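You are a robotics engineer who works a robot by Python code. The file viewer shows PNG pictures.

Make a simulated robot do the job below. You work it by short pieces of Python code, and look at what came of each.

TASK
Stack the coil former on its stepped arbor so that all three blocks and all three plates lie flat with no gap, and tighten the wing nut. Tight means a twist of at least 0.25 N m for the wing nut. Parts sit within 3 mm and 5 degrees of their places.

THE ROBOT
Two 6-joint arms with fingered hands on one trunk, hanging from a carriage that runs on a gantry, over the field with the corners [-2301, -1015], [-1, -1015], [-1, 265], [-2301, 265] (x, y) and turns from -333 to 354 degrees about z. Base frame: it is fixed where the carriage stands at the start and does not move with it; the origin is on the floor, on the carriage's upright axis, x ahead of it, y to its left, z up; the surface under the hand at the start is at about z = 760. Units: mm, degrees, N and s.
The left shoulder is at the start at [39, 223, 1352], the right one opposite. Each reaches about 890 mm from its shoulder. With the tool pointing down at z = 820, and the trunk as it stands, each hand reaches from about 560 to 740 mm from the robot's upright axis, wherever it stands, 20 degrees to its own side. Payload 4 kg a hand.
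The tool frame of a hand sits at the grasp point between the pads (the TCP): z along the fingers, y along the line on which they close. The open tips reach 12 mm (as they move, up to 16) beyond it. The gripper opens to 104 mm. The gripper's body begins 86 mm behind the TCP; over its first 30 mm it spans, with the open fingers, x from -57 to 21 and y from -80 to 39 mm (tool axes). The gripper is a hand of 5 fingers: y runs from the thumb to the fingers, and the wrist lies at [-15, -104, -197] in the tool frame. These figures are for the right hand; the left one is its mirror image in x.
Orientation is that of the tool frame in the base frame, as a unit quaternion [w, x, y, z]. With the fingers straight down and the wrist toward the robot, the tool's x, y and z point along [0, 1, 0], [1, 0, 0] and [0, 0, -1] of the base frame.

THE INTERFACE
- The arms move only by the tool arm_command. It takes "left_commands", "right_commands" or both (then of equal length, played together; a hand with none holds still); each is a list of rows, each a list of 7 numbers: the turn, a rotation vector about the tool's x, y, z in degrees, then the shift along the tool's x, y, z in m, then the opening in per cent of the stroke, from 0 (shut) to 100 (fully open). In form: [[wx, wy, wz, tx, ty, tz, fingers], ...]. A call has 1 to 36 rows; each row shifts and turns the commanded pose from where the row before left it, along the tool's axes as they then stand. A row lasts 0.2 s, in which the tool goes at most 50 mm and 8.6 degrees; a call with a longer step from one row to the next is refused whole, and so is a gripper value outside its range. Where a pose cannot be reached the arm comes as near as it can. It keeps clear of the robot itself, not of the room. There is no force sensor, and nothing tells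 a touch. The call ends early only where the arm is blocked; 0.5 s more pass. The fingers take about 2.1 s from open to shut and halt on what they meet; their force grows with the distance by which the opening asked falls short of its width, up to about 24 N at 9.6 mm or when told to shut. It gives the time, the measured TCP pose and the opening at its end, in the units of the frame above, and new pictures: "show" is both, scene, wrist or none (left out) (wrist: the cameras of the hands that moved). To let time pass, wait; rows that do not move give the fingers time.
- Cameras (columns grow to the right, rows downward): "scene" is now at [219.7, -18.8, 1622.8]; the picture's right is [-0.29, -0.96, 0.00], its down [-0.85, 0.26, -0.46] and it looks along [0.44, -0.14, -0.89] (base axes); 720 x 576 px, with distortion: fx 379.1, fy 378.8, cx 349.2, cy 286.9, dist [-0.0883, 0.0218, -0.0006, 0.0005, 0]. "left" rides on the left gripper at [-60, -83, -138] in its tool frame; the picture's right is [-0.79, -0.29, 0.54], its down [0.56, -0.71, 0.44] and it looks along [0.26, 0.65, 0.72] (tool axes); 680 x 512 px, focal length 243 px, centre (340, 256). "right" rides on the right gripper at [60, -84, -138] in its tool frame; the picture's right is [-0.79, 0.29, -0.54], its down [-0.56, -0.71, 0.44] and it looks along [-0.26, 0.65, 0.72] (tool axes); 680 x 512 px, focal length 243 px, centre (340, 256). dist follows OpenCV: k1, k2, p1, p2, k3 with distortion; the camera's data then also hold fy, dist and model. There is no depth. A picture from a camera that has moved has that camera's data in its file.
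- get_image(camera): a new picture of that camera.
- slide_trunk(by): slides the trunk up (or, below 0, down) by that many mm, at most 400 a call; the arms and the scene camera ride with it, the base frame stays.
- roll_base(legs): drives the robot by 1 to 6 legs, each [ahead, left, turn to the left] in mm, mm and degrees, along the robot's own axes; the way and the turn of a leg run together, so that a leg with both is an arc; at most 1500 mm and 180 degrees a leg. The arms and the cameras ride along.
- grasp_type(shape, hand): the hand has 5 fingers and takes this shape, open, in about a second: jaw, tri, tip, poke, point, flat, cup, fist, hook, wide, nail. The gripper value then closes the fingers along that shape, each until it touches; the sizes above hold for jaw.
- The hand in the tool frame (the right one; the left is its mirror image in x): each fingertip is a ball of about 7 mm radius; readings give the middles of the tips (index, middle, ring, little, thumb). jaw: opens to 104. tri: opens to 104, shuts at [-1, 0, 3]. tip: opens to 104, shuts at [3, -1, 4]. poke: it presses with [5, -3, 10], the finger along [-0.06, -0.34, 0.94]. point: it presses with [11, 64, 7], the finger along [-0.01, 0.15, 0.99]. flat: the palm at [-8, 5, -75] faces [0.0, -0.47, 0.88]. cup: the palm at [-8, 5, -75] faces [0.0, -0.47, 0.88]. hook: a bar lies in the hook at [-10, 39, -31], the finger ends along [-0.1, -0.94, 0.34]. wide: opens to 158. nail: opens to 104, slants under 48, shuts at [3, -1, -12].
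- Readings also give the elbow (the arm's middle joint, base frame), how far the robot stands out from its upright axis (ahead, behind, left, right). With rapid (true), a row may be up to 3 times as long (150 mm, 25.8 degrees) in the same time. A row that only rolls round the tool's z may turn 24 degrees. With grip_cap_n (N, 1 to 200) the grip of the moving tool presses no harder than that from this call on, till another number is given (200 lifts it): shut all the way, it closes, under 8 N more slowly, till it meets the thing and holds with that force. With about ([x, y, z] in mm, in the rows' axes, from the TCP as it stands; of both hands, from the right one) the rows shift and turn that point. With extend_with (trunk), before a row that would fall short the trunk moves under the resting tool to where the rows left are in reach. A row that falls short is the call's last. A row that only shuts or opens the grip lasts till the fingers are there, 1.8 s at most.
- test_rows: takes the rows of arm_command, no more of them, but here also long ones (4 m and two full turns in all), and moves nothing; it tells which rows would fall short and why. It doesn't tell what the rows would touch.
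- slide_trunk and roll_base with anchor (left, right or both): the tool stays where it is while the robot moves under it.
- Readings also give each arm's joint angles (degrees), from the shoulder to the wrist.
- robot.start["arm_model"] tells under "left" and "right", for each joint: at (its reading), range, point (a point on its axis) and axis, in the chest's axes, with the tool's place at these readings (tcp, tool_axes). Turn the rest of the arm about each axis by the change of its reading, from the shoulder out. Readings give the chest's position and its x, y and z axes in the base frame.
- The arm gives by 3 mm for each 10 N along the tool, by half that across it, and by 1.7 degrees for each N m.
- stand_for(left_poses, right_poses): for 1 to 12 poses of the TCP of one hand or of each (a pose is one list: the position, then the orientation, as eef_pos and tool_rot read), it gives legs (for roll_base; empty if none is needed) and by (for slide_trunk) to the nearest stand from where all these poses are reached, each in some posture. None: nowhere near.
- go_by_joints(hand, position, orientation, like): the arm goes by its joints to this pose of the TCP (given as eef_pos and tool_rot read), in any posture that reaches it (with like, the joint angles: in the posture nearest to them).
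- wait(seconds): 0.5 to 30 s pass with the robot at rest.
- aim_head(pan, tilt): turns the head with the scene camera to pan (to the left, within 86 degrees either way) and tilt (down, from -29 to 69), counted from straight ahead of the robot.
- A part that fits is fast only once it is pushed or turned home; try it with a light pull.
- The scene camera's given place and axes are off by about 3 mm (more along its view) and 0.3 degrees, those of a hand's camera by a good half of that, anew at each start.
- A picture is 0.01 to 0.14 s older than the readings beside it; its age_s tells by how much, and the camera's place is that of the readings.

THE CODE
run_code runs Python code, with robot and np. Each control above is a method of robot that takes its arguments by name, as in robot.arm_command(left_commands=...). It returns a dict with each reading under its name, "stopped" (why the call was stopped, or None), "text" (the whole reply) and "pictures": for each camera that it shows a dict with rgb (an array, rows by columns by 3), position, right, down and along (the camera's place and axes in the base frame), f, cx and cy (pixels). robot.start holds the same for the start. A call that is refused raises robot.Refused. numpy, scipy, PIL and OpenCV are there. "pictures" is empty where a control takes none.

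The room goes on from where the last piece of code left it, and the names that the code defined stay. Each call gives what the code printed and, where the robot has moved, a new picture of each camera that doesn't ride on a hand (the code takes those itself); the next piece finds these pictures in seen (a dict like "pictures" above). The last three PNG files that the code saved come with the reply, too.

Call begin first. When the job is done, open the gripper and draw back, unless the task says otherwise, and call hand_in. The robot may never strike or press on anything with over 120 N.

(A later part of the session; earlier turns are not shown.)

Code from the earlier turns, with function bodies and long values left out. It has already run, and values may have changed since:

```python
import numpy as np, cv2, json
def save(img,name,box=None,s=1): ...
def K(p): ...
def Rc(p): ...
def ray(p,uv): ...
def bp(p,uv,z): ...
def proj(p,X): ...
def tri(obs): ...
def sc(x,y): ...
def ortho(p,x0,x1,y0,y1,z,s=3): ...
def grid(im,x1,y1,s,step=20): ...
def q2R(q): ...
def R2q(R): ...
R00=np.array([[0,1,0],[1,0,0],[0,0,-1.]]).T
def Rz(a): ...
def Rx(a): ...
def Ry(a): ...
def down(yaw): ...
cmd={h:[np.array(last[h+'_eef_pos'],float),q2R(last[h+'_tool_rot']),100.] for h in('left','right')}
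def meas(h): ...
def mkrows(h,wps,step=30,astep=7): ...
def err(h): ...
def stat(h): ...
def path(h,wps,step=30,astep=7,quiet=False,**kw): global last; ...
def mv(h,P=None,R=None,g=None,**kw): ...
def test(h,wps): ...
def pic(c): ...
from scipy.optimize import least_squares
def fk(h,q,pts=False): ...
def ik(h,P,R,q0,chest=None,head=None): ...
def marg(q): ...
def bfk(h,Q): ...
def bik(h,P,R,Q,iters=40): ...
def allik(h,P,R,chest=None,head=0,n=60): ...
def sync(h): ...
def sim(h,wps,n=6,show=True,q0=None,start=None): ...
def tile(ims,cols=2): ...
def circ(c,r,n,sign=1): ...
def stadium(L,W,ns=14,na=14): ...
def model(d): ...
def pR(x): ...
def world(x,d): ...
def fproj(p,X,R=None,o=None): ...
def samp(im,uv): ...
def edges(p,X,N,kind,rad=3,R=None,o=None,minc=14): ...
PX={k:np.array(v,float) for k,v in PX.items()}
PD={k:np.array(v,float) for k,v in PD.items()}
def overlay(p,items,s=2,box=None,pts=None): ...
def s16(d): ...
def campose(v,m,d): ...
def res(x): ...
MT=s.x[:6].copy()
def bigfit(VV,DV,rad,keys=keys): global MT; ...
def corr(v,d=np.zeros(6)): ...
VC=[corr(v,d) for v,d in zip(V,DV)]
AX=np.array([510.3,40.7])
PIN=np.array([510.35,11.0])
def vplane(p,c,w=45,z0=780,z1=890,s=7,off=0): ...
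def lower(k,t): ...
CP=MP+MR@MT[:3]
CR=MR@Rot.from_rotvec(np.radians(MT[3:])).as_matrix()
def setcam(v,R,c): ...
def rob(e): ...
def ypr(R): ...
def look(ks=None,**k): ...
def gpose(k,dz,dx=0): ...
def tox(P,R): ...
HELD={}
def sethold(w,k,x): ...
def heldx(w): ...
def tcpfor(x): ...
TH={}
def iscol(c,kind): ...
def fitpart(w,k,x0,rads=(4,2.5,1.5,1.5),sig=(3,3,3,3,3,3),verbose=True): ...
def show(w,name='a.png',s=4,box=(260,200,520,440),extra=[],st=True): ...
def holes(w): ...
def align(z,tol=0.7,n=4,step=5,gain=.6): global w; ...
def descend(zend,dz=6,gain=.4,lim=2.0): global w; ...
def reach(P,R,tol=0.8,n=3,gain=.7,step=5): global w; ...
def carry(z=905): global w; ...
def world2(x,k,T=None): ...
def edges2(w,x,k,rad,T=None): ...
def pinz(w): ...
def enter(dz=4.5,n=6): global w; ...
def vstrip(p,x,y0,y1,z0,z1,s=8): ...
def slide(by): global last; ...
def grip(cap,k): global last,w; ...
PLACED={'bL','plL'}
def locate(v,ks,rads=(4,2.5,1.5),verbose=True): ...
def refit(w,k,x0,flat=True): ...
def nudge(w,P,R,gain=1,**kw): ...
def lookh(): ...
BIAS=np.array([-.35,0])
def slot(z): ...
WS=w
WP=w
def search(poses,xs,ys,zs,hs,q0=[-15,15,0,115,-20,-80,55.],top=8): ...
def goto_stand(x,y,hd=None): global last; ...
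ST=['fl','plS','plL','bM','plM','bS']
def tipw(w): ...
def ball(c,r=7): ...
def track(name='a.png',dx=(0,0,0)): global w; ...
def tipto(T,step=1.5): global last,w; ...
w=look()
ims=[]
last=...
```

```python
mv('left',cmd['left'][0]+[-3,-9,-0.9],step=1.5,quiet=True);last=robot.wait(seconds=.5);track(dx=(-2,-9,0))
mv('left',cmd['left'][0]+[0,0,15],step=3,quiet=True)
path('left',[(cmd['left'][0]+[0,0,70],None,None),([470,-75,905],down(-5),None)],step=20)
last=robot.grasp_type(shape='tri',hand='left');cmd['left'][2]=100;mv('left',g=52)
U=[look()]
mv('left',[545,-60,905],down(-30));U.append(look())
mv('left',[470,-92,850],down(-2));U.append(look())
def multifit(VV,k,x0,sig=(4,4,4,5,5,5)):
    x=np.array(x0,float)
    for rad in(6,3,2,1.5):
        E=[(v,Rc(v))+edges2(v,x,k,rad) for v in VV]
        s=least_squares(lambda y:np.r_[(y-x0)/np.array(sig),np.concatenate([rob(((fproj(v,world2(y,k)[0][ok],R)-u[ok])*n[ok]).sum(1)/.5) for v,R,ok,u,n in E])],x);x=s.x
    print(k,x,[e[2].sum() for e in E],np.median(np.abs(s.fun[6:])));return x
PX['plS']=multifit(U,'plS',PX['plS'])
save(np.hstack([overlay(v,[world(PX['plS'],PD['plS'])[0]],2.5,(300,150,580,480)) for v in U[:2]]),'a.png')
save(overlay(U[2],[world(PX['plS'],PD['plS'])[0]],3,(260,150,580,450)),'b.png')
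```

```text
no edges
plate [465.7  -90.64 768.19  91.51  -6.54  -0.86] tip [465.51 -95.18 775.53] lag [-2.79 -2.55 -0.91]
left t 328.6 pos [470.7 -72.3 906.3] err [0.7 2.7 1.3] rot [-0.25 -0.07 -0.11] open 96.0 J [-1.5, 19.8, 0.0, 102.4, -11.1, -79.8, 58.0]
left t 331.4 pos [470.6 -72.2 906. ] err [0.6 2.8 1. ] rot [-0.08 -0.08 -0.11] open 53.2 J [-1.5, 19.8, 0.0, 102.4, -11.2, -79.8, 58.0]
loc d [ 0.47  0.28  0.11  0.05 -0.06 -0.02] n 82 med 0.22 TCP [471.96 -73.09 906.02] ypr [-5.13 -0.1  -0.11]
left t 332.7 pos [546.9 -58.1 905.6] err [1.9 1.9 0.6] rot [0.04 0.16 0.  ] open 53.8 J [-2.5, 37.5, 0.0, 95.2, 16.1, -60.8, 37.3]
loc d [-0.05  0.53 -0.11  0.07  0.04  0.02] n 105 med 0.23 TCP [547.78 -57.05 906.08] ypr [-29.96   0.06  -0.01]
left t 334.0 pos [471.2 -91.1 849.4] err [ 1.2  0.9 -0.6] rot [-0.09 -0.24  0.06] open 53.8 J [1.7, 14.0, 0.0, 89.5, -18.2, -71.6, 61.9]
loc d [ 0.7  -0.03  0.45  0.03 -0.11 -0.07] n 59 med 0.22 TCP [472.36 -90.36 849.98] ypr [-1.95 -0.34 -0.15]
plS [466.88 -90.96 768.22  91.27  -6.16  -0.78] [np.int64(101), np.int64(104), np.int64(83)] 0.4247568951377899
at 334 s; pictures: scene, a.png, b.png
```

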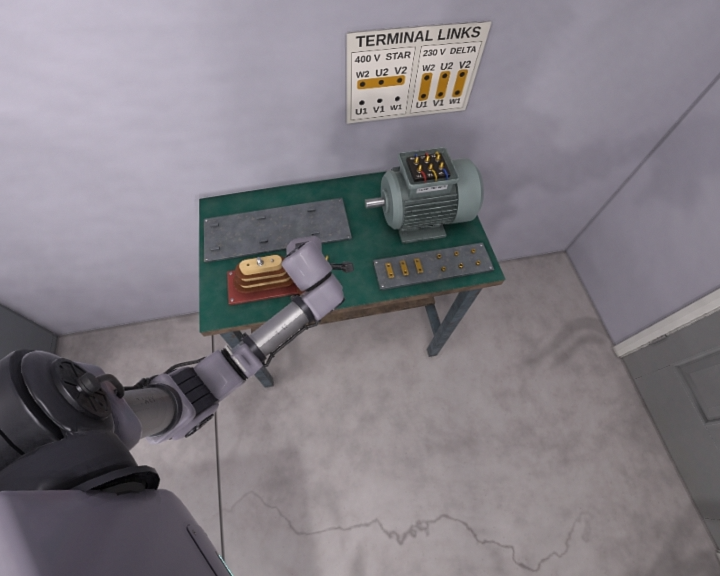

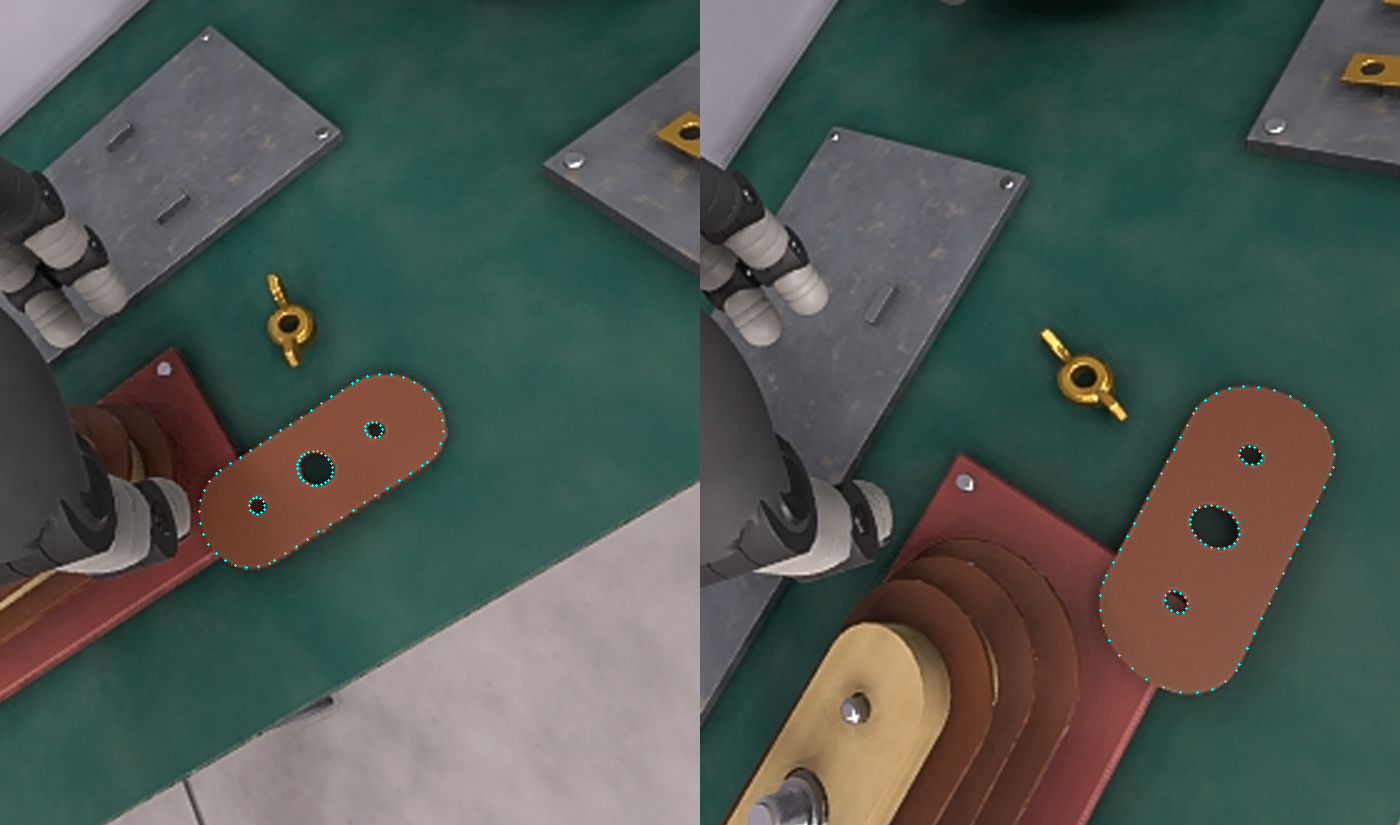

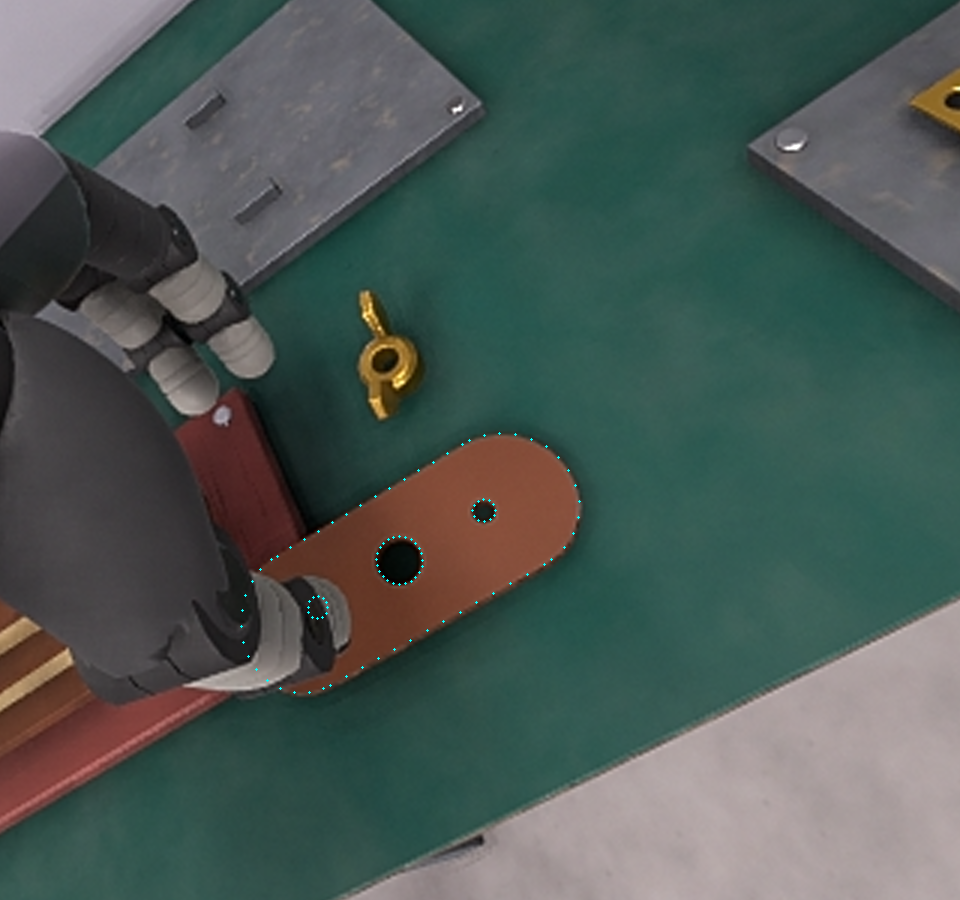

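```python
def c25(u,v): return (300+(u+.5)/2.5-.5,150+(v+.5)/2.5-.5)
print(tri([(U[0],c25(294,362)),(U[1],c25(422,416))]),tri([(U[0],c25(275,277)),(U[1],c25(346,333))]),tri([(U[0],c25(289,323)),(U[1],c25(384,376))]))
PX['plS'][2]=768.6;PX['plS'][5]=0;ST.append('plS')
x=PX['plS'];Rg=pR(x)@Rz(-90)@R00;Pg=x[:3]+2.5*pR(x)[:,0]+3.3*pR(x)[:,2];print(Pg,ypr(Rg))
mv('left',g=51,quiet=True)
w=look();reach(Pg+[0,-6,45],Rg,n=1,gain=1,step=10);reach(Pg+[0,-1,20],Rg,n=1,gain=1,step=6);print(cmd['left'][0]-w['P']);reach(Pg+[0,0,8],Rg,n=2,step=4,tol=1);print(cmd['left'][0]-w['P'])
print(last['left_opening'],last['left_fingertips']);show(w,st=False,extra=[world(PX['plS'],PD['plS'])[0]])
```

```text
(array([ 508.29, -111.18,  773.85]), [array([-0. ,  0.3]), array([-0.1, -0.4])]) (array([ 550.63, -129.32,  774.41]), [array([-0. ,  0.1]), array([-0. , -0.1])]) (array([ 530.28, -120.53,  765.83]), [array([-0.,  0.]), array([-0., -0.])])
[466.84 -88.83 772.15] [1.27 0.   6.16]
loc d [ 1.16 -0.19  0.49  0.01 -0.18  0.01] n 155 med 0.25 TCP [472.86 -90.34 850.05] ypr [-1.98 -0.35 -0.14]
loc d [ 0.57 -0.84  0.08 -0.08 -0.05 -0.09] n 97 med 0.2 TCP [466.98 -94.64 817.43] ypr [ 1.19 -0.01  6.41]
loc d [ 1.43  0.03  0.24 -0.02 -0.16 -0.01] n 69 med 0.24 TCP [466.61 -90.33 793.7 ] ypr [1.08 0.04 5.92]
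[-2.78 -1.34 -1.88]
loc d [ 1.44 -0.7   0.12 -0.1  -0.14 -0.06] n 68 med 0.23 TCP [466.84 -88.3  779.54] ypr [1.61 0.07 6.02]
[-2.86 -2.31 -1.27]
53.7 [[-9.0, 33.5, 4.1], [10.4, 33.6, 4.3], [25.9, -7.3, -55.0], [42.8, -10.0, -62.0], [0.1, -35.1, 3.2]]
at 338 s; pictures: scene, a.png
```

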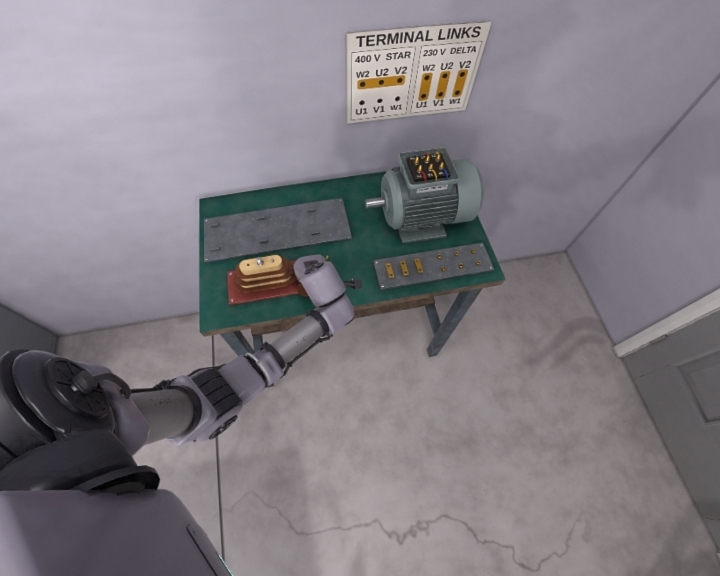

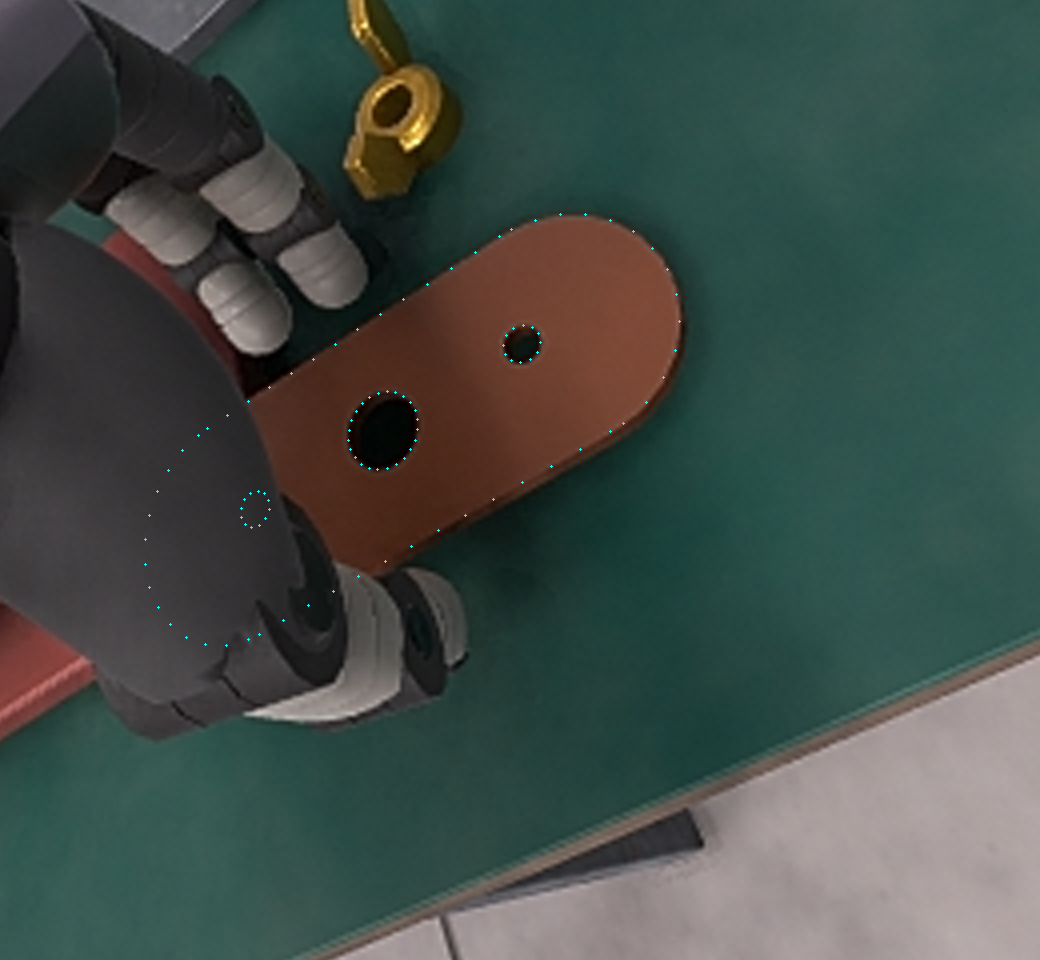

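```python
reach(Pg+[0,0,2.5],Rg,n=1,step=2.5);print(cmd['left'][0]-w['P']);reach(Pg,Rg,n=1,step=1.5);print(cmd['left'][0]-w['P'],last['left_fingertips'])
ST.remove('plS');grip(10,'plS')
mv('left',cmd['left'][0]+[0,-.5,5],step=2,quiet=True);w=lookh();print(last['left_opening'],last['left_fingertips']);show(w,st=False)
```

```text
loc d [ 0.78 -0.25  0.14 -0.04 -0.07 -0.02] n 66 med 0.21 TCP [467.2  -88.13 774.05] ypr [1.17 0.1  6.04]
[-3.22 -2.85 -0.68]
loc d [ 1.4   0.51  0.57  0.04 -0.15  0.01] n 65 med 0.23 TCP [467.59 -89.09 773.62] ypr [ 1.17 -0.11  6.07]
[-3.87 -2.37 -2.15] [[-9.0, 33.5, 4.1], [10.4, 33.6, 4.3], [25.9, -7.3, -55.0], [42.8, -10.0, -62.0], [0.1, -35.1, 3.2]]
38.3 [[-7.8, 25.4, 4.5], [9.5, 26.0, 4.9], [26.6, -5.3, -65.0], [43.3, -7.9, -70.4], [-0.6, -28.3, 3.2]]
no edges
plS [465.82 -90.85 767.34  94.34  -8.39   2.09] n 60 med 0.55 sd [0.13 0.09 0.21 0.3  0.39 0.29]
 in hand [-1.3  -0.04  5.27] 
no edges
plS [464.45 -90.68 771.74  91.4   -6.02   0.43] inhand [-1.54 -0.54  4.49] [90.2   0.02  0.12] cmd-seen [-1.26 -2.36  0.11]
38.3 [[-7.8, 25.4, 4.5], [9.5, 26.0, 4.9], [26.6, -5.3, -65.0], [43.3, -7.9, -70.4], [-0.6, -28.3, 3.2]]
at 344 s; pictures: scene, a.png
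```

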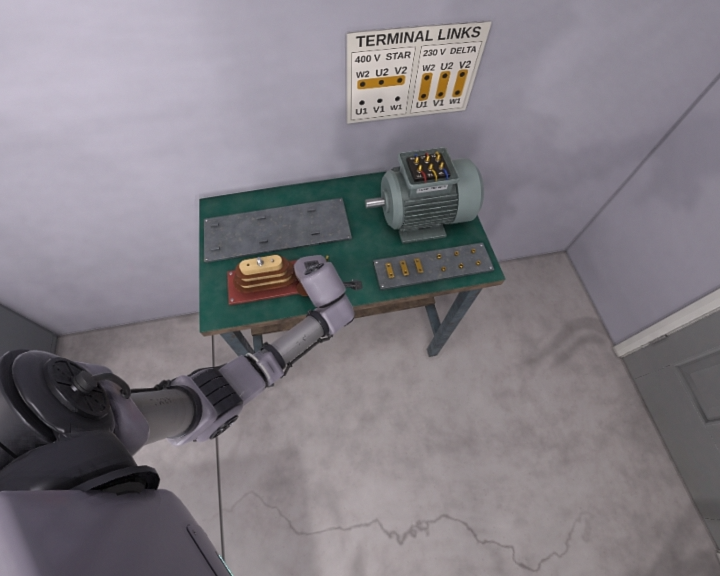

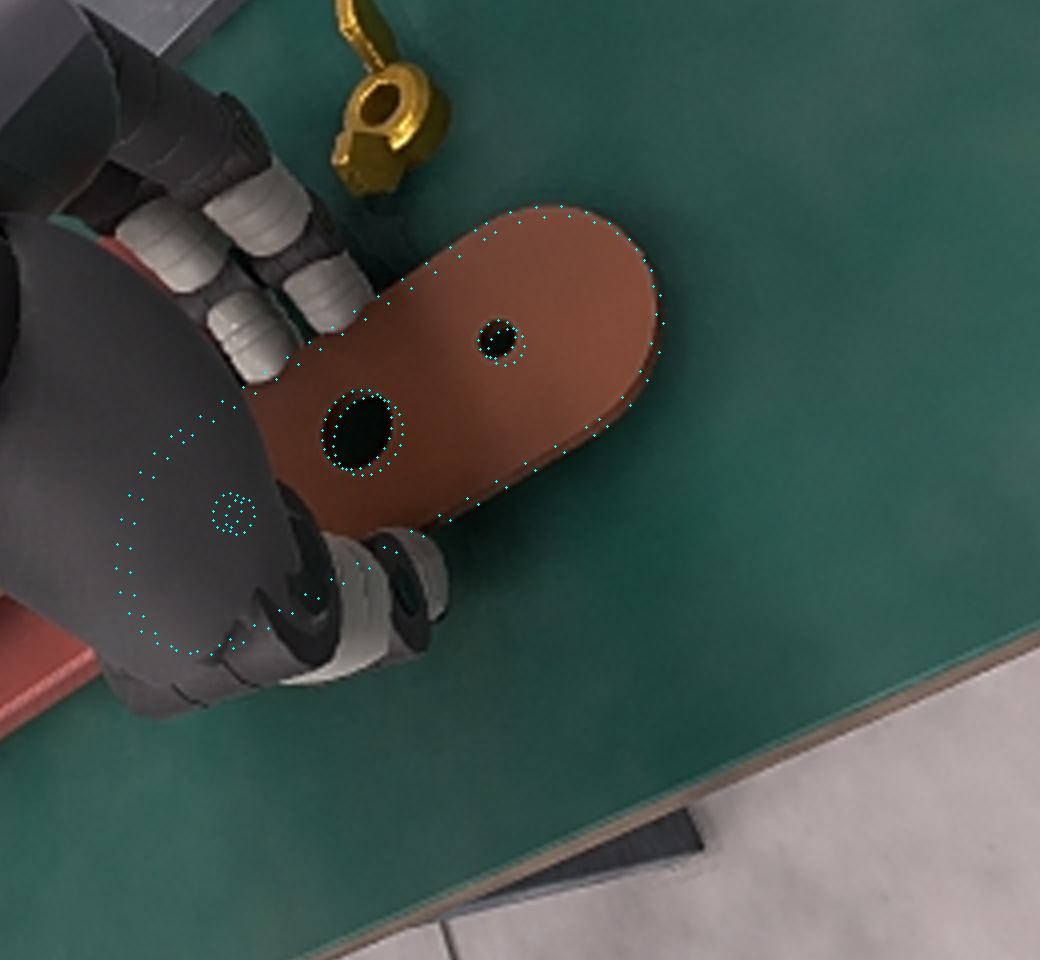

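```python
for i in range(2):
    last=robot.wait(seconds=3);w=lookh()
mv('left',cmd['left'][0]+[0,-3,15],step=5,quiet=True);w=lookh()
last=robot.wait(seconds=3);w=lookh();print(last['left_opening'],last['left_fingertips']);show(w,st=False)
```

```text
no edges
plS [464.65 -90.84 771.83  91.2   -5.76   0.36] inhand [-1.54 -0.51  4.51] [90.03  0.27  0.05] cmd-seen [-1.44 -2.2  -0.01]
no edges
plS [464.65 -90.84 771.85  91.13  -5.66   0.39] inhand [-1.55 -0.52  4.5 ] [89.95  0.37  0.07] cmd-seen [-1.45 -2.2  -0.01]
plS [465.89 -93.81 787.75  91.04  -5.74   0.19] inhand [-1.54 -0.5   4.51] [89.95  0.33  0.07] cmd-seen [-2.66 -2.22 -0.93]
no edges
plS [466.25 -93.95 787.96  91.03  -5.74   0.2 ] inhand [-1.54 -0.51  4.5 ] [89.96  0.34  0.08] cmd-seen [-3.03 -2.08 -1.13]
38.3 [[-7.8, 25.4, 4.5], [9.5, 26.0, 4.9], [26.6, -5.3, -65.0], [43.3, -7.9, -70.4], [-0.6, -28.3, 3.2]]
at 354 s; pictures: scene, a.png
```

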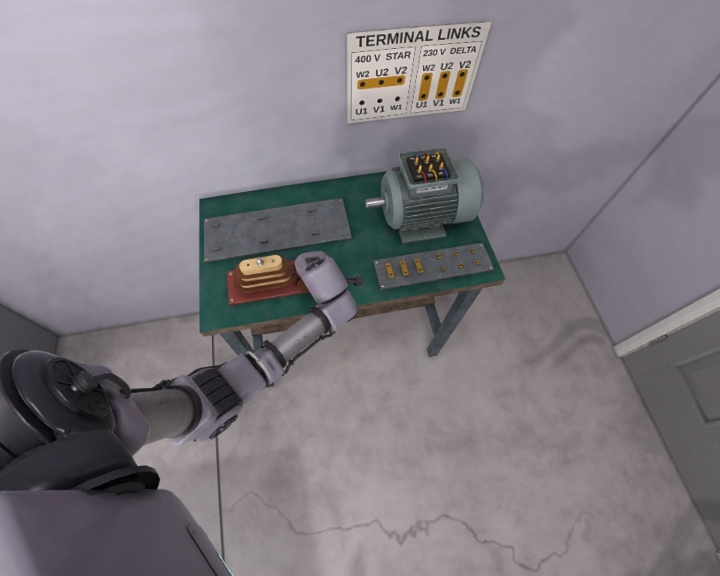

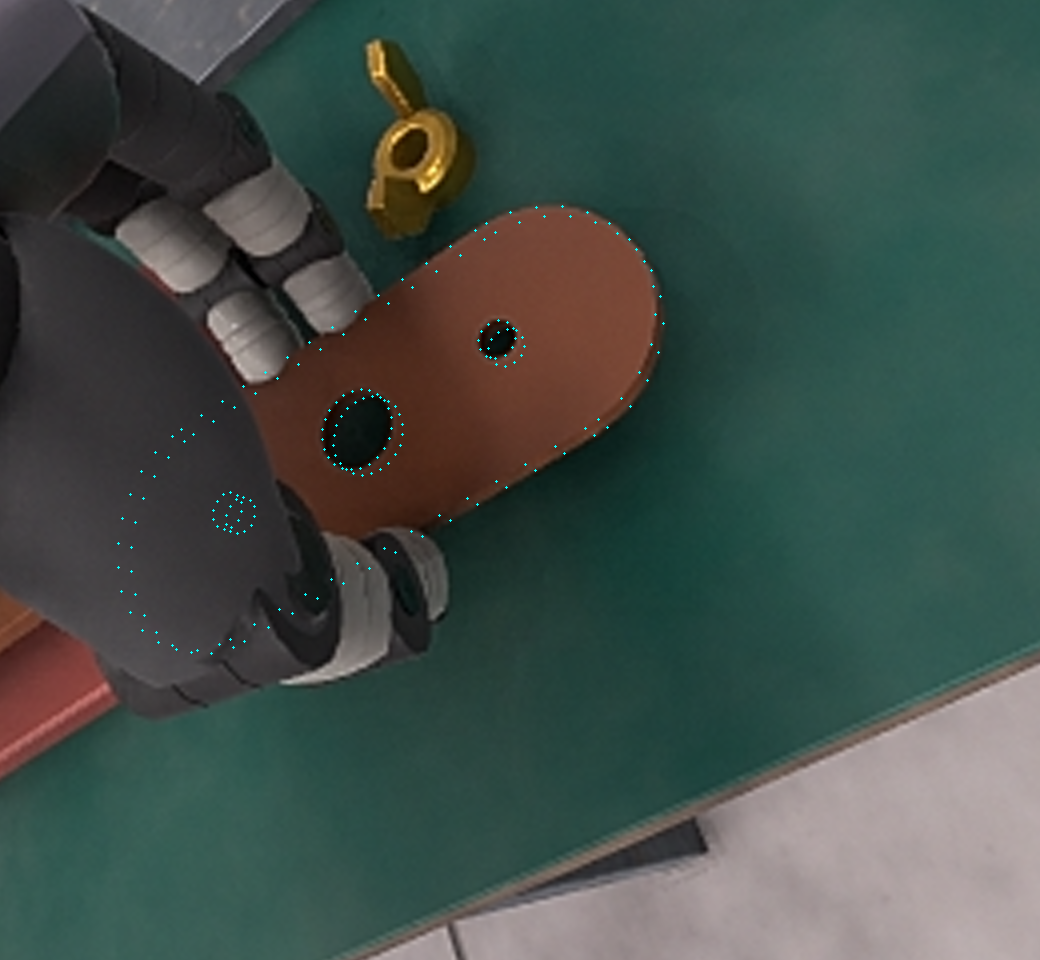

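```python
ST=['fl','plL','bM','plM','bS']
P1,R1=tcpfor(slot(897))
path('left',[(cmd['left'][0]+[-3,-10,15],None,None),([462,-105,900],R1,None),(P1+[-2,-1,0],R1,None)],step=12,astep=2)
w=lookh();holes(w);look()
print(align(885,n=3,gain=.7,tol=.8));show(w)
```

```text
left t 359.0 pos [509.2  42.5 901.3] err [ 0.4   1.28 -0.21] rot [-0.09  0.17  0.12] open 38.0 J [-20.1, 43.5, 0.0, 106.9, 4.1, -72.7, 78.8]
plS [509.07  40.89 897.1   90.92  -3.2    0.51] inhand [-1.5  -1.04  4.19] [90.71 -3.05  0.6 ] cmd-seen [-1.29 -1.17  0.22]
  underside z 893.2  centre err [-1.27  0.41] pin err [-0.84  0.46] tilt [-3.2   0.51]
loc d [ 0.66 -0.6  -0.1  -0.09 -0.08 -0.06] n 101 med 0.26 TCP [510.1   42.42 901.27] ypr [ 0.2  -0.07  0.16]
plS [511.23  41.5  884.83  89.76  -1.33   0.23] inhand [-1.58 -0.91  4.12] [90.51 -3.14  0.81] cmd-seen [-2.46 -1.96  0.43]
  underside z 880.9  centre err [0.92 0.89] pin err [0.74 0.89] tilt [-1.33  0.23]
plS [510.62  41.14 885.49  90.89  -1.17   0.09] inhand [-1.62 -0.88  4.12] [91.06 -4.    0.93] cmd-seen [-2.45 -2.21 -0.07]
  underside z 881.6  centre err [0.31 0.52] pin err [0.73 0.53] tilt [-1.17  0.09]
plS [510.2   40.45 884.56  89.85  -0.26   0.2 ] inhand [-1.56 -0.77  4.28] [91.   -3.9   0.86] cmd-seen [-2.17 -1.78  0.2 ]
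  underside z 880.7  centre err [-0.12 -0.24] pin err [-0.24 -0.24] tilt [-0.26  0.2 ]
True
at 361 s; pictures: scene, a.png
```

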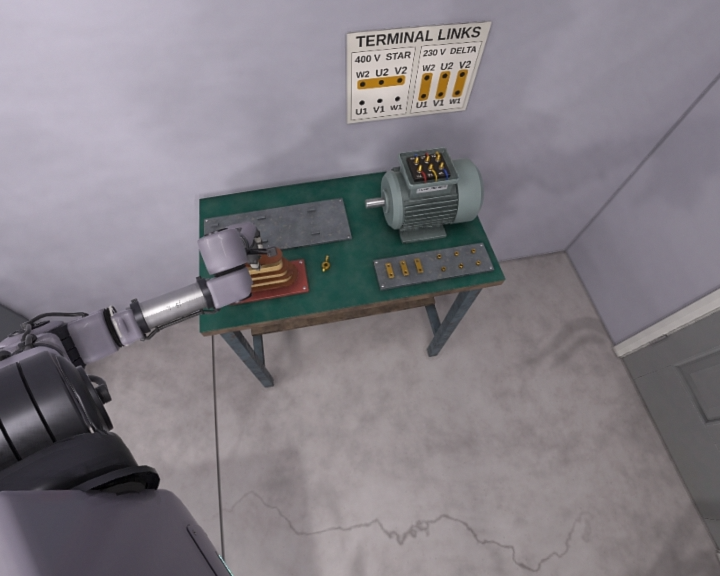

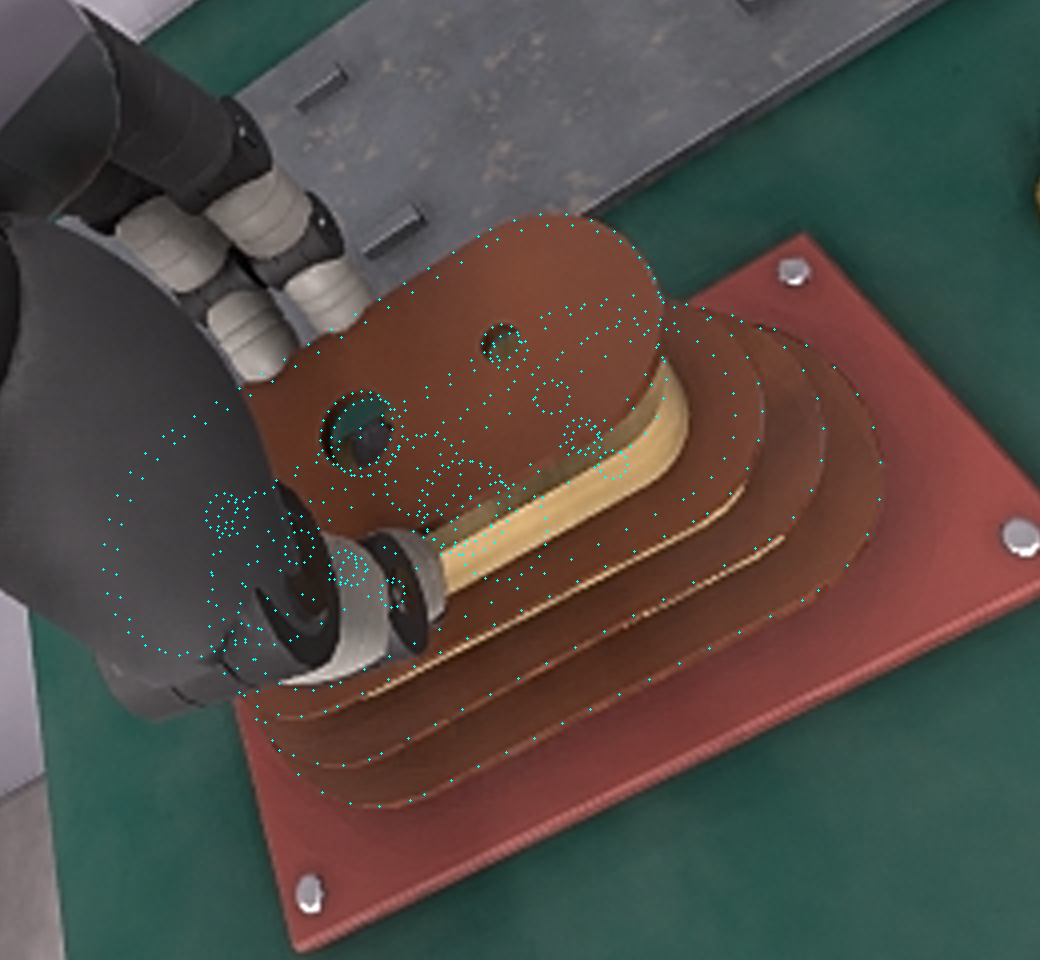

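```python
align(878,n=1,gain=.5,step=3);align(873,n=1,gain=.5,step=3);print(align(870.2,tol=.55,gain=.5))
ok=enter(dz=4);print(ok)
show(w,st=False)
```

```text
plS [511.29  41.38 878.4   89.18   1.74   0.52] inhand [-1.85 -0.74  4.21] [90.29 -2.02  1.31] cmd-seen [-3.2  -2.87 -0.12]
  underside z 874.5  centre err [0.96 0.56] pin err [0.48 0.58] tilt [1.74 0.52]
plS [510.48  40.78 873.24  90.03   0.89  -0.72] inhand [-1.77 -0.54  4.91] [90.58 -2.09  0.41] cmd-seen [-2.65 -2.58 -1.02]
  underside z 869.3  centre err [0.23 0.02] pin err [0.19 0.02] tilt [ 0.89 -0.72]
plS [510.67  40.23 869.1   89.57   0.84  -0.58] inhand [-1.66 -0.21  5.41] [90.25 -1.59  0.03] cmd-seen [-2.62 -1.97 -0.41]
  underside z 865.2  centre err [ 0.41 -0.53] pin err [ 0.14 -0.52] tilt [ 0.84 -0.58]
plS [510.55  41.   869.53  90.01   0.45  -0.3 ] inhand [-1.7  -0.51  5.09] [90.65 -1.94  0.29] cmd-seen [-2.96 -2.56  0.6 ]
  underside z 865.6  centre err [0.27 0.26] pin err [0.22 0.27] tilt [ 0.45 -0.3 ]
True
  underside z 865.6  centre err [0.27 0.26] pin err [0.22 0.27] tilt [ 0.45 -0.3 ]
plS [510.42  41.05 866.33  90.01   2.28  -0.43] inhand [-1.53 -0.42  5.01] [90.6   0.    0.32] cmd-seen [-2.89 -2.62 -0.14]
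  underside z 862.4  centre err [0.15 0.19] pin err [0.11 0.22] tilt [ 2.28 -0.43]
  pin end z 863.6
plS [509.42  41.06 867.11  89.85   3.54   0.37] inhand [-1.65 -0.72  4.38] [90.47  1.22  1.13] cmd-seen [-2.27 -2.88 -0.27]
  underside z 863.2  centre err [-0.9   0.12] pin err [-1.03  0.18] tilt [3.54 0.37]
  pin end z 865.0
plS [509.63  40.95 868.17  89.87   3.67   0.24] inhand [-1.62 -0.66  4.59] [90.49  1.35  0.89] cmd-seen [-1.7  -2.87 -1.55]
  underside z 864.3  centre err [-0.69 -0.  ] pin err [-0.8   0.06] tilt [3.67 0.24]
  pin end z 866.2
plS [511.59  41.04 866.11  89.52   4.03   0.01] inhand [-1.6  -0.23  5.23] [90.13  1.68  0.66] cmd-seen [-2.66 -3.01 -0.12]
  underside z 862.2  centre err [1.28 0.06] pin err [0.99 0.14] tilt [4.03 0.01]
  pin end z 864.3
plS [511.56  41.13 866.44  89.57   3.87   0.04] inhand [-1.59 -0.3   5.07] [90.19  1.53  0.7 ] cmd-seen [-3.4  -3.18 -0.3 ]
  underside z 862.6  centre err [1.26 0.16] pin err [0.99 0.23] tilt [3.87 0.04]
  pin end z 864.6
plS [509.88  40.18 867.54  89.38   4.34   0.42] inhand [-1.62 -0.5   4.69] [90.    1.89  1.04] cmd-seen [-2.61 -2.42 -1.01]
  underside z 863.6  centre err [-0.46 -0.82] pin err [-0.83 -0.73] tilt [4.34 0.42]
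  pin end z 865.9
False
at 367 s; pictures: scene, a.png
```

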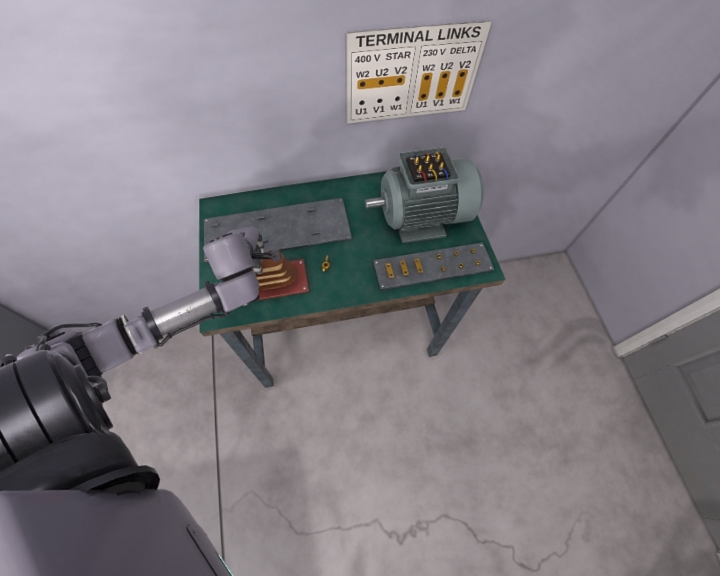

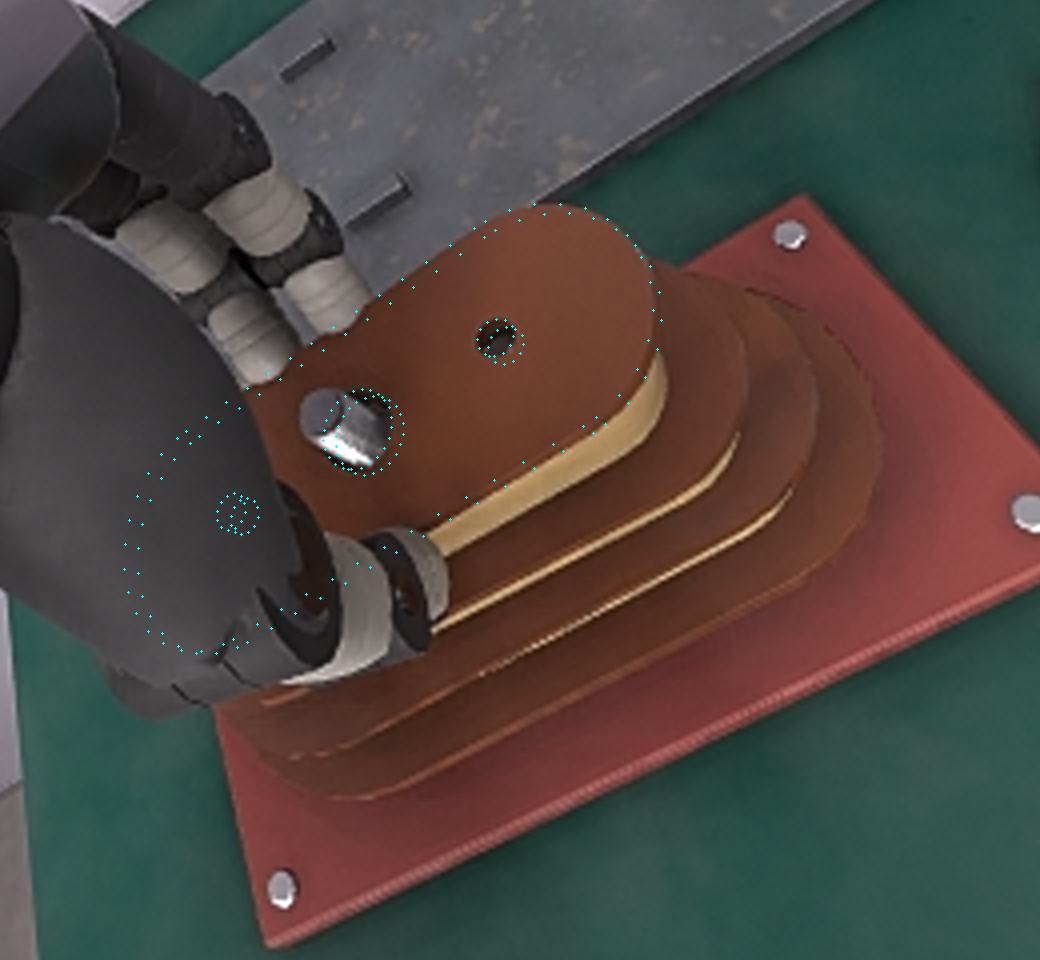

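```python
def boxpts(b,n=20):
    x0,x1,y0,y1,zt,zb=b;t=np.linspace(.06,.94,n);o=np.ones(n);X=[];N=[]
    for z in(zt,zb):
        X+=[np.c_[x0*o,y0+(y1-y0)*t,z*o],np.c_[x1*o,y0+(y1-y0)*t,z*o],np.c_[x0+(x1-x0)*t,y0*o,z*o],np.c_[x0+(x1-x0)*t,y1*o,z*o]]
        N+=[np.tile(v,(n,1)) for v in([-1.,0,0],[1.,0,0],[0,-1.,0],[0,1.,0])]
    return np.vstack(X),np.vstack(N)
def boxedges(v,b,rad):
    X,N=boxpts(b);ok,u,n=edges(v,X,N,'p',rad);f=((v['position']-X)*N).sum(1);m=len(X)//2
    ok[:m]&=f[:m]<0;ok[m:]&=f[m:]>0
    c=samp(v['fl'],u+3*n);ok&=(c[:,1]>c[:,0]*1.15)   # green outside
    return ok,u,n
BB=np.array([461,559.5,-63.5,144.5,768,760.])
VV=VC+[WP,WS]+U
for rad in(4,2.5,1.5):
    E=[(v,Rc(v))+boxedges(v,BB,rad) for v in VV]
    s=least_squares(lambda b:np.r_[(b-BB)/5,np.concatenate([rob(((fproj(v,boxpts(b)[0][ok],R)-u[ok])*n[ok]).sum(1)/.5) for v,R,ok,u,n in E])],BB);BB=s.x
print(BB,[int(e[2].sum()) for e in E],np.median(np.abs(s.fun[6:])))
def locate(v,ks,rads=(4,2.5,1.5),verbose=True):
    d=np.zeros(6)
    for rad in rads:
        R,c=campose(v,MT,d);E=[];vv=setcam(v,R,c)
        for k in ks:
            if k=='box': X=boxpts(BB)[0];ok,u,n=boxedges(vv,BB,rad)
            elif k in PLACED: X=world2(PX[k],k)[0];ok,u,n=edges2(vv,PX[k],k,rad);m=len(X)//2;ok[56:m]=False
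            else: X,N=world(PX[k],PD[k]);ok,u,n=edges(vv,X,N,k[0],rad)
            if ok.sum()>8:E.append((X[ok],u[ok],n[ok]))
        if not E: print('no edges');break
        X,u,n=[np.vstack(a) for a in zip(*E)]
        s=least_squares(lambda d:np.r_[d/np.r_[[.6]*3,[.12]*3],rob(((fproj(v,X,*campose(v,MT,d))-u)*n).sum(1)/.5)*.6],d);d=s.x
    w=setcam(v,*campose(v,MT,d));w['R']=Rc(w)@CR.T;w['P']=w['position']-w['R']@CP
    if verbose and E:print('loc d',d,'n',len(X),'med',np.median(np.abs(s.fun[6:])).round(2),'TCP',w['P'],'ypr',ypr(w['R']))
    return w
look();look(['box']);look(['box','fl']);ST=['box','fl','bS','bM'];look()
w=lookh();holes(w);print(pinz(w))
top=circ(AX,4.1,16)[0]+[0,0,877.3];pt=circ(PIN,2.0,12)[0]+[0,0,864.4]
save(np.hstack([overlay(w,[top,pt],10,(325,270,405,330)),overlay(w,[],10,(325,270,405,330))]),'a.png')
```

```text
[460.87 559.85 -62.84 144.63 767.69 759.16] [51, 31, 11, 34, 47, 67, 58, 56, 45, 12, 43, 28, 27] 0.44530890175969373
loc d [-0.17 -0.43  0.   -0.04  0.02 -0.06] n 85 med 0.36 TCP [510.36  41.98 872.17] ypr [-0.58 -0.62 -2.45]
loc d [ 0.29 -0.2  -0.66 -0.1  -0.02 -0.03] n 55 med 0.22 TCP [510.87  42.11 871.51] ypr [-0.55 -0.66 -2.51]
loc d [ 0.09 -0.21 -0.75 -0.1  -0.03 -0.01] n 76 med 0.32 TCP [510.69  42.12 871.43] ypr [-0.54 -0.67 -2.51]
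loc d [ 0.04 -0.32 -0.84 -0.09 -0.04 -0.02] n 99 med 0.28 TCP [510.67  42.03 871.37] ypr [-0.54 -0.67 -2.5 ]
plS [510.05  40.16 866.99  89.5    4.17   0.52] inhand [-1.7  -0.66  4.43] [90.1   1.67  1.19] cmd-seen [-2.94 -2.46 -0.2 ]
  underside z 863.1  centre err [-0.29 -0.82] pin err [-0.6  -0.74] tilt [4.17 0.52]
865.2615972390961
at 367 s; pictures: a.png
```

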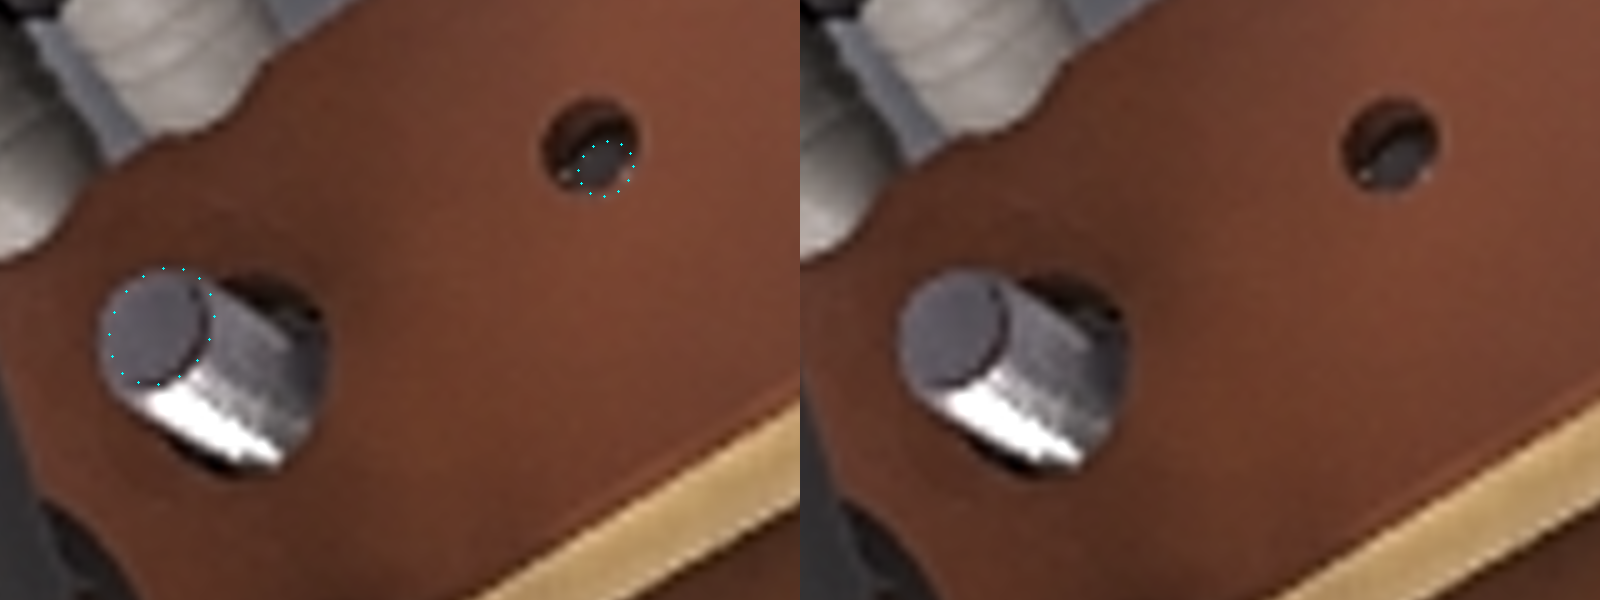

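```python
def pinerr(w):
    x=w['x'];R=pR(x);p=x[:3]-TH[HELD['k']]*R[:,2]-29.7*R[:,0]
    return p[:2]-PIN-[0,0.2],p[2]
for i in range(7):
    b,z=pinerr(w)
    mv('left',cmd['left'][0]-np.r_[b*.6,0],step=2,quiet=True);last=robot.wait(seconds=.5);w=lookh();holes(w);print('   pin z',pinz(w).round(1))
    if w['x'][4]<2 and pinz(w)<863.4: break
show(w,st=False)
```

```text
plS [510.24  40.12 867.    89.34   4.17   0.56] inhand [-1.73 -0.57  4.41] [89.94  1.66  1.22] cmd-seen [-2.69 -1.9  -0.18]
  underside z 863.1  centre err [-0.11 -0.86] pin err [-0.5  -0.78] tilt [4.17 0.56]
   pin z 865.3
plS [510.36  40.77 866.28  89.84   3.74   0.08] inhand [-1.61 -0.53  4.77] [90.36  1.45  0.85] cmd-seen [-2.45 -1.83  0.16]
  underside z 862.4  centre err [ 0.05 -0.19] pin err [-0.09 -0.13] tilt [3.74 0.08]
   pin z 864.3
plS [510.34  40.74 866.36  89.87   3.67   0.1 ] inhand [-1.62 -0.55  4.73] [90.39  1.38  0.87] cmd-seen [-2.41 -1.61  0.12]
  underside z 862.5  centre err [ 0.04 -0.21] pin err [-0.08 -0.15] tilt [3.67 0.1 ]
   pin z 864.4
plS [510.41  42.23 866.59  89.84   3.74   0.24] inhand [-1.63 -0.65  4.49] [90.4   1.24  0.98] cmd-seen [-2.53 -2.91  0.14]
  underside z 862.7  centre err [0.09 1.27] pin err [-0.04  1.34] tilt [3.74 0.24]
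   pin z 864.6
plS [510.74  41.29 865.54  89.34   1.99  -0.13] inhand [-1.18 -0.21  5.25] [89.86 -0.35  0.6 ] cmd-seen [-2.39 -2.23  0.42]
  underside z 861.6  centre err [0.45 0.45] pin err [0.06 0.47] tilt [ 1.99 -0.13]
   pin z 862.7
at 371 s; pictures: scene, a.png
```

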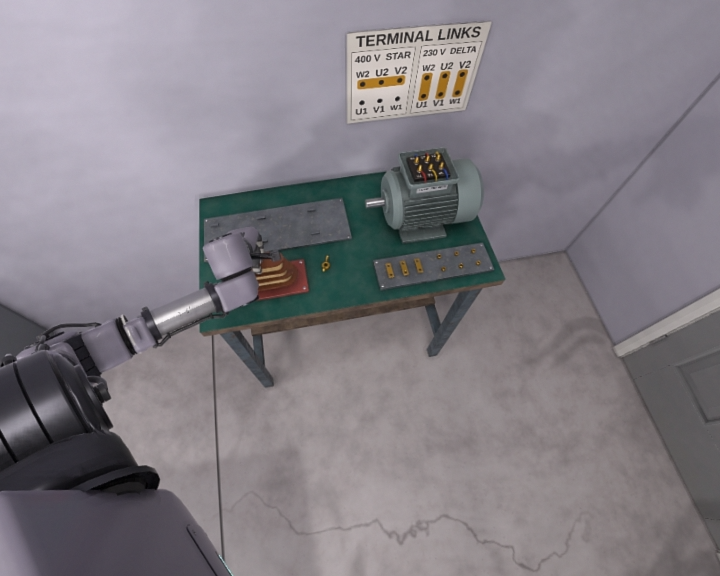

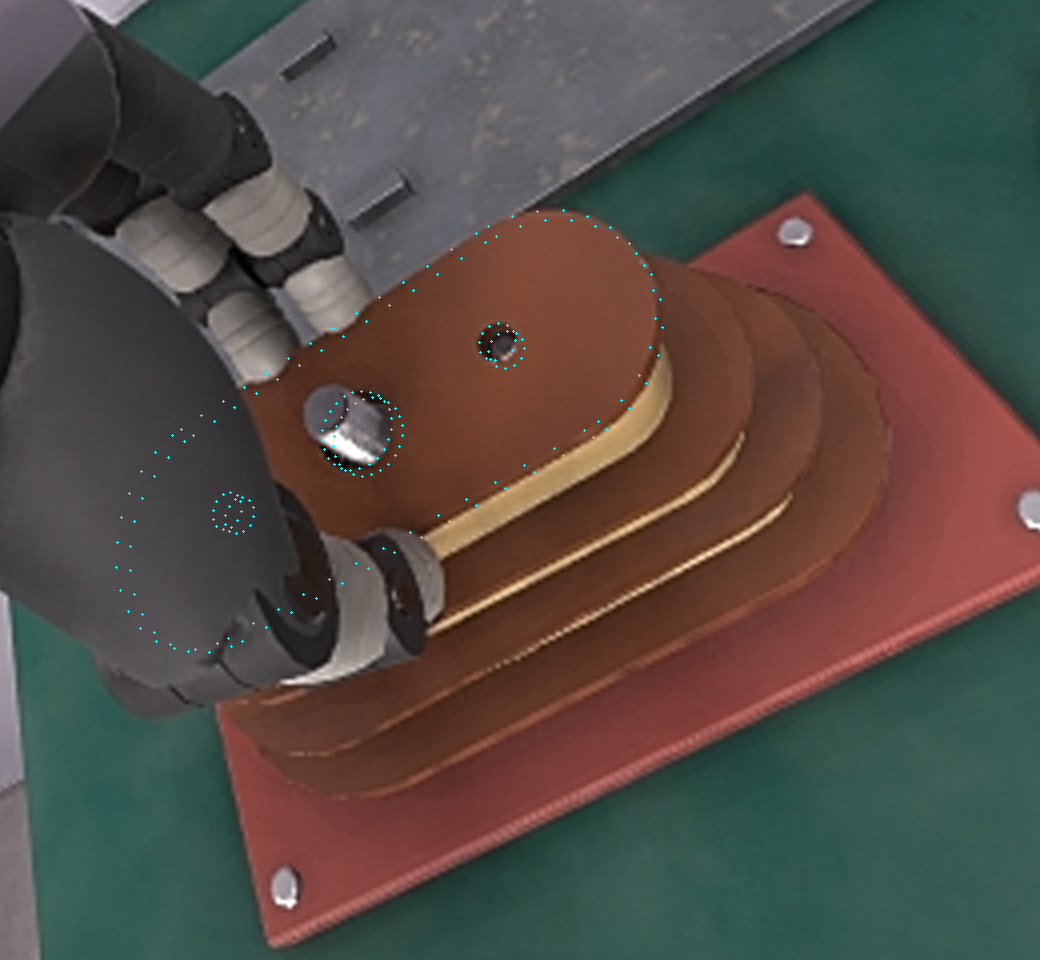

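```python
BIAS[:]=[0,0.15]
print(descend(861.4,dz=1.6,lim=3.5));show(w,st=False)
```

```text
plS [509.77  41.   864.87  89.8    0.68  -0.28] inhand [-1.18 -0.76  4.77] [89.82 -0.65  0.05] cmd-seen [-2.18 -2.09 -0.02]
  underside z 861.0  centre err [-0.51  0.25] pin err [-0.66  0.26] tilt [ 0.68 -0.28]
plS [510.24  40.9  863.52  90.41   0.12  -2.76] inhand [-1.44 -0.89  5.21] [90.44 -1.33 -2.31] cmd-seen [-2.54 -2.35 -0.69]
  underside z 859.6  centre err [0.13 0.19] pin err [0.29 0.19] tilt [ 0.12 -2.76]
plS [510.27  40.48 862.38  90.48  -0.52   0.29] inhand [-1.43 -0.98  4.98] [90.42 -1.6  -0.26] cmd-seen [-2.61 -1.91 -0.96]
  underside z 858.5  centre err [-0.05 -0.18] pin err [ 0.15 -0.18] tilt [-0.52  0.29]
plS [510.36  40.98 861.57  90.47  -0.38   1.03] inhand [-1.61 -1.24  4.59] [91.11 -1.51  0.39] cmd-seen [-2.99 -2.41 -0.74]
  underside z 857.7  centre err [-0.01  0.3 ] pin err [0.19 0.3 ] tilt [-0.38  1.03]
True
at 374 s; pictures: scene, a.png
```

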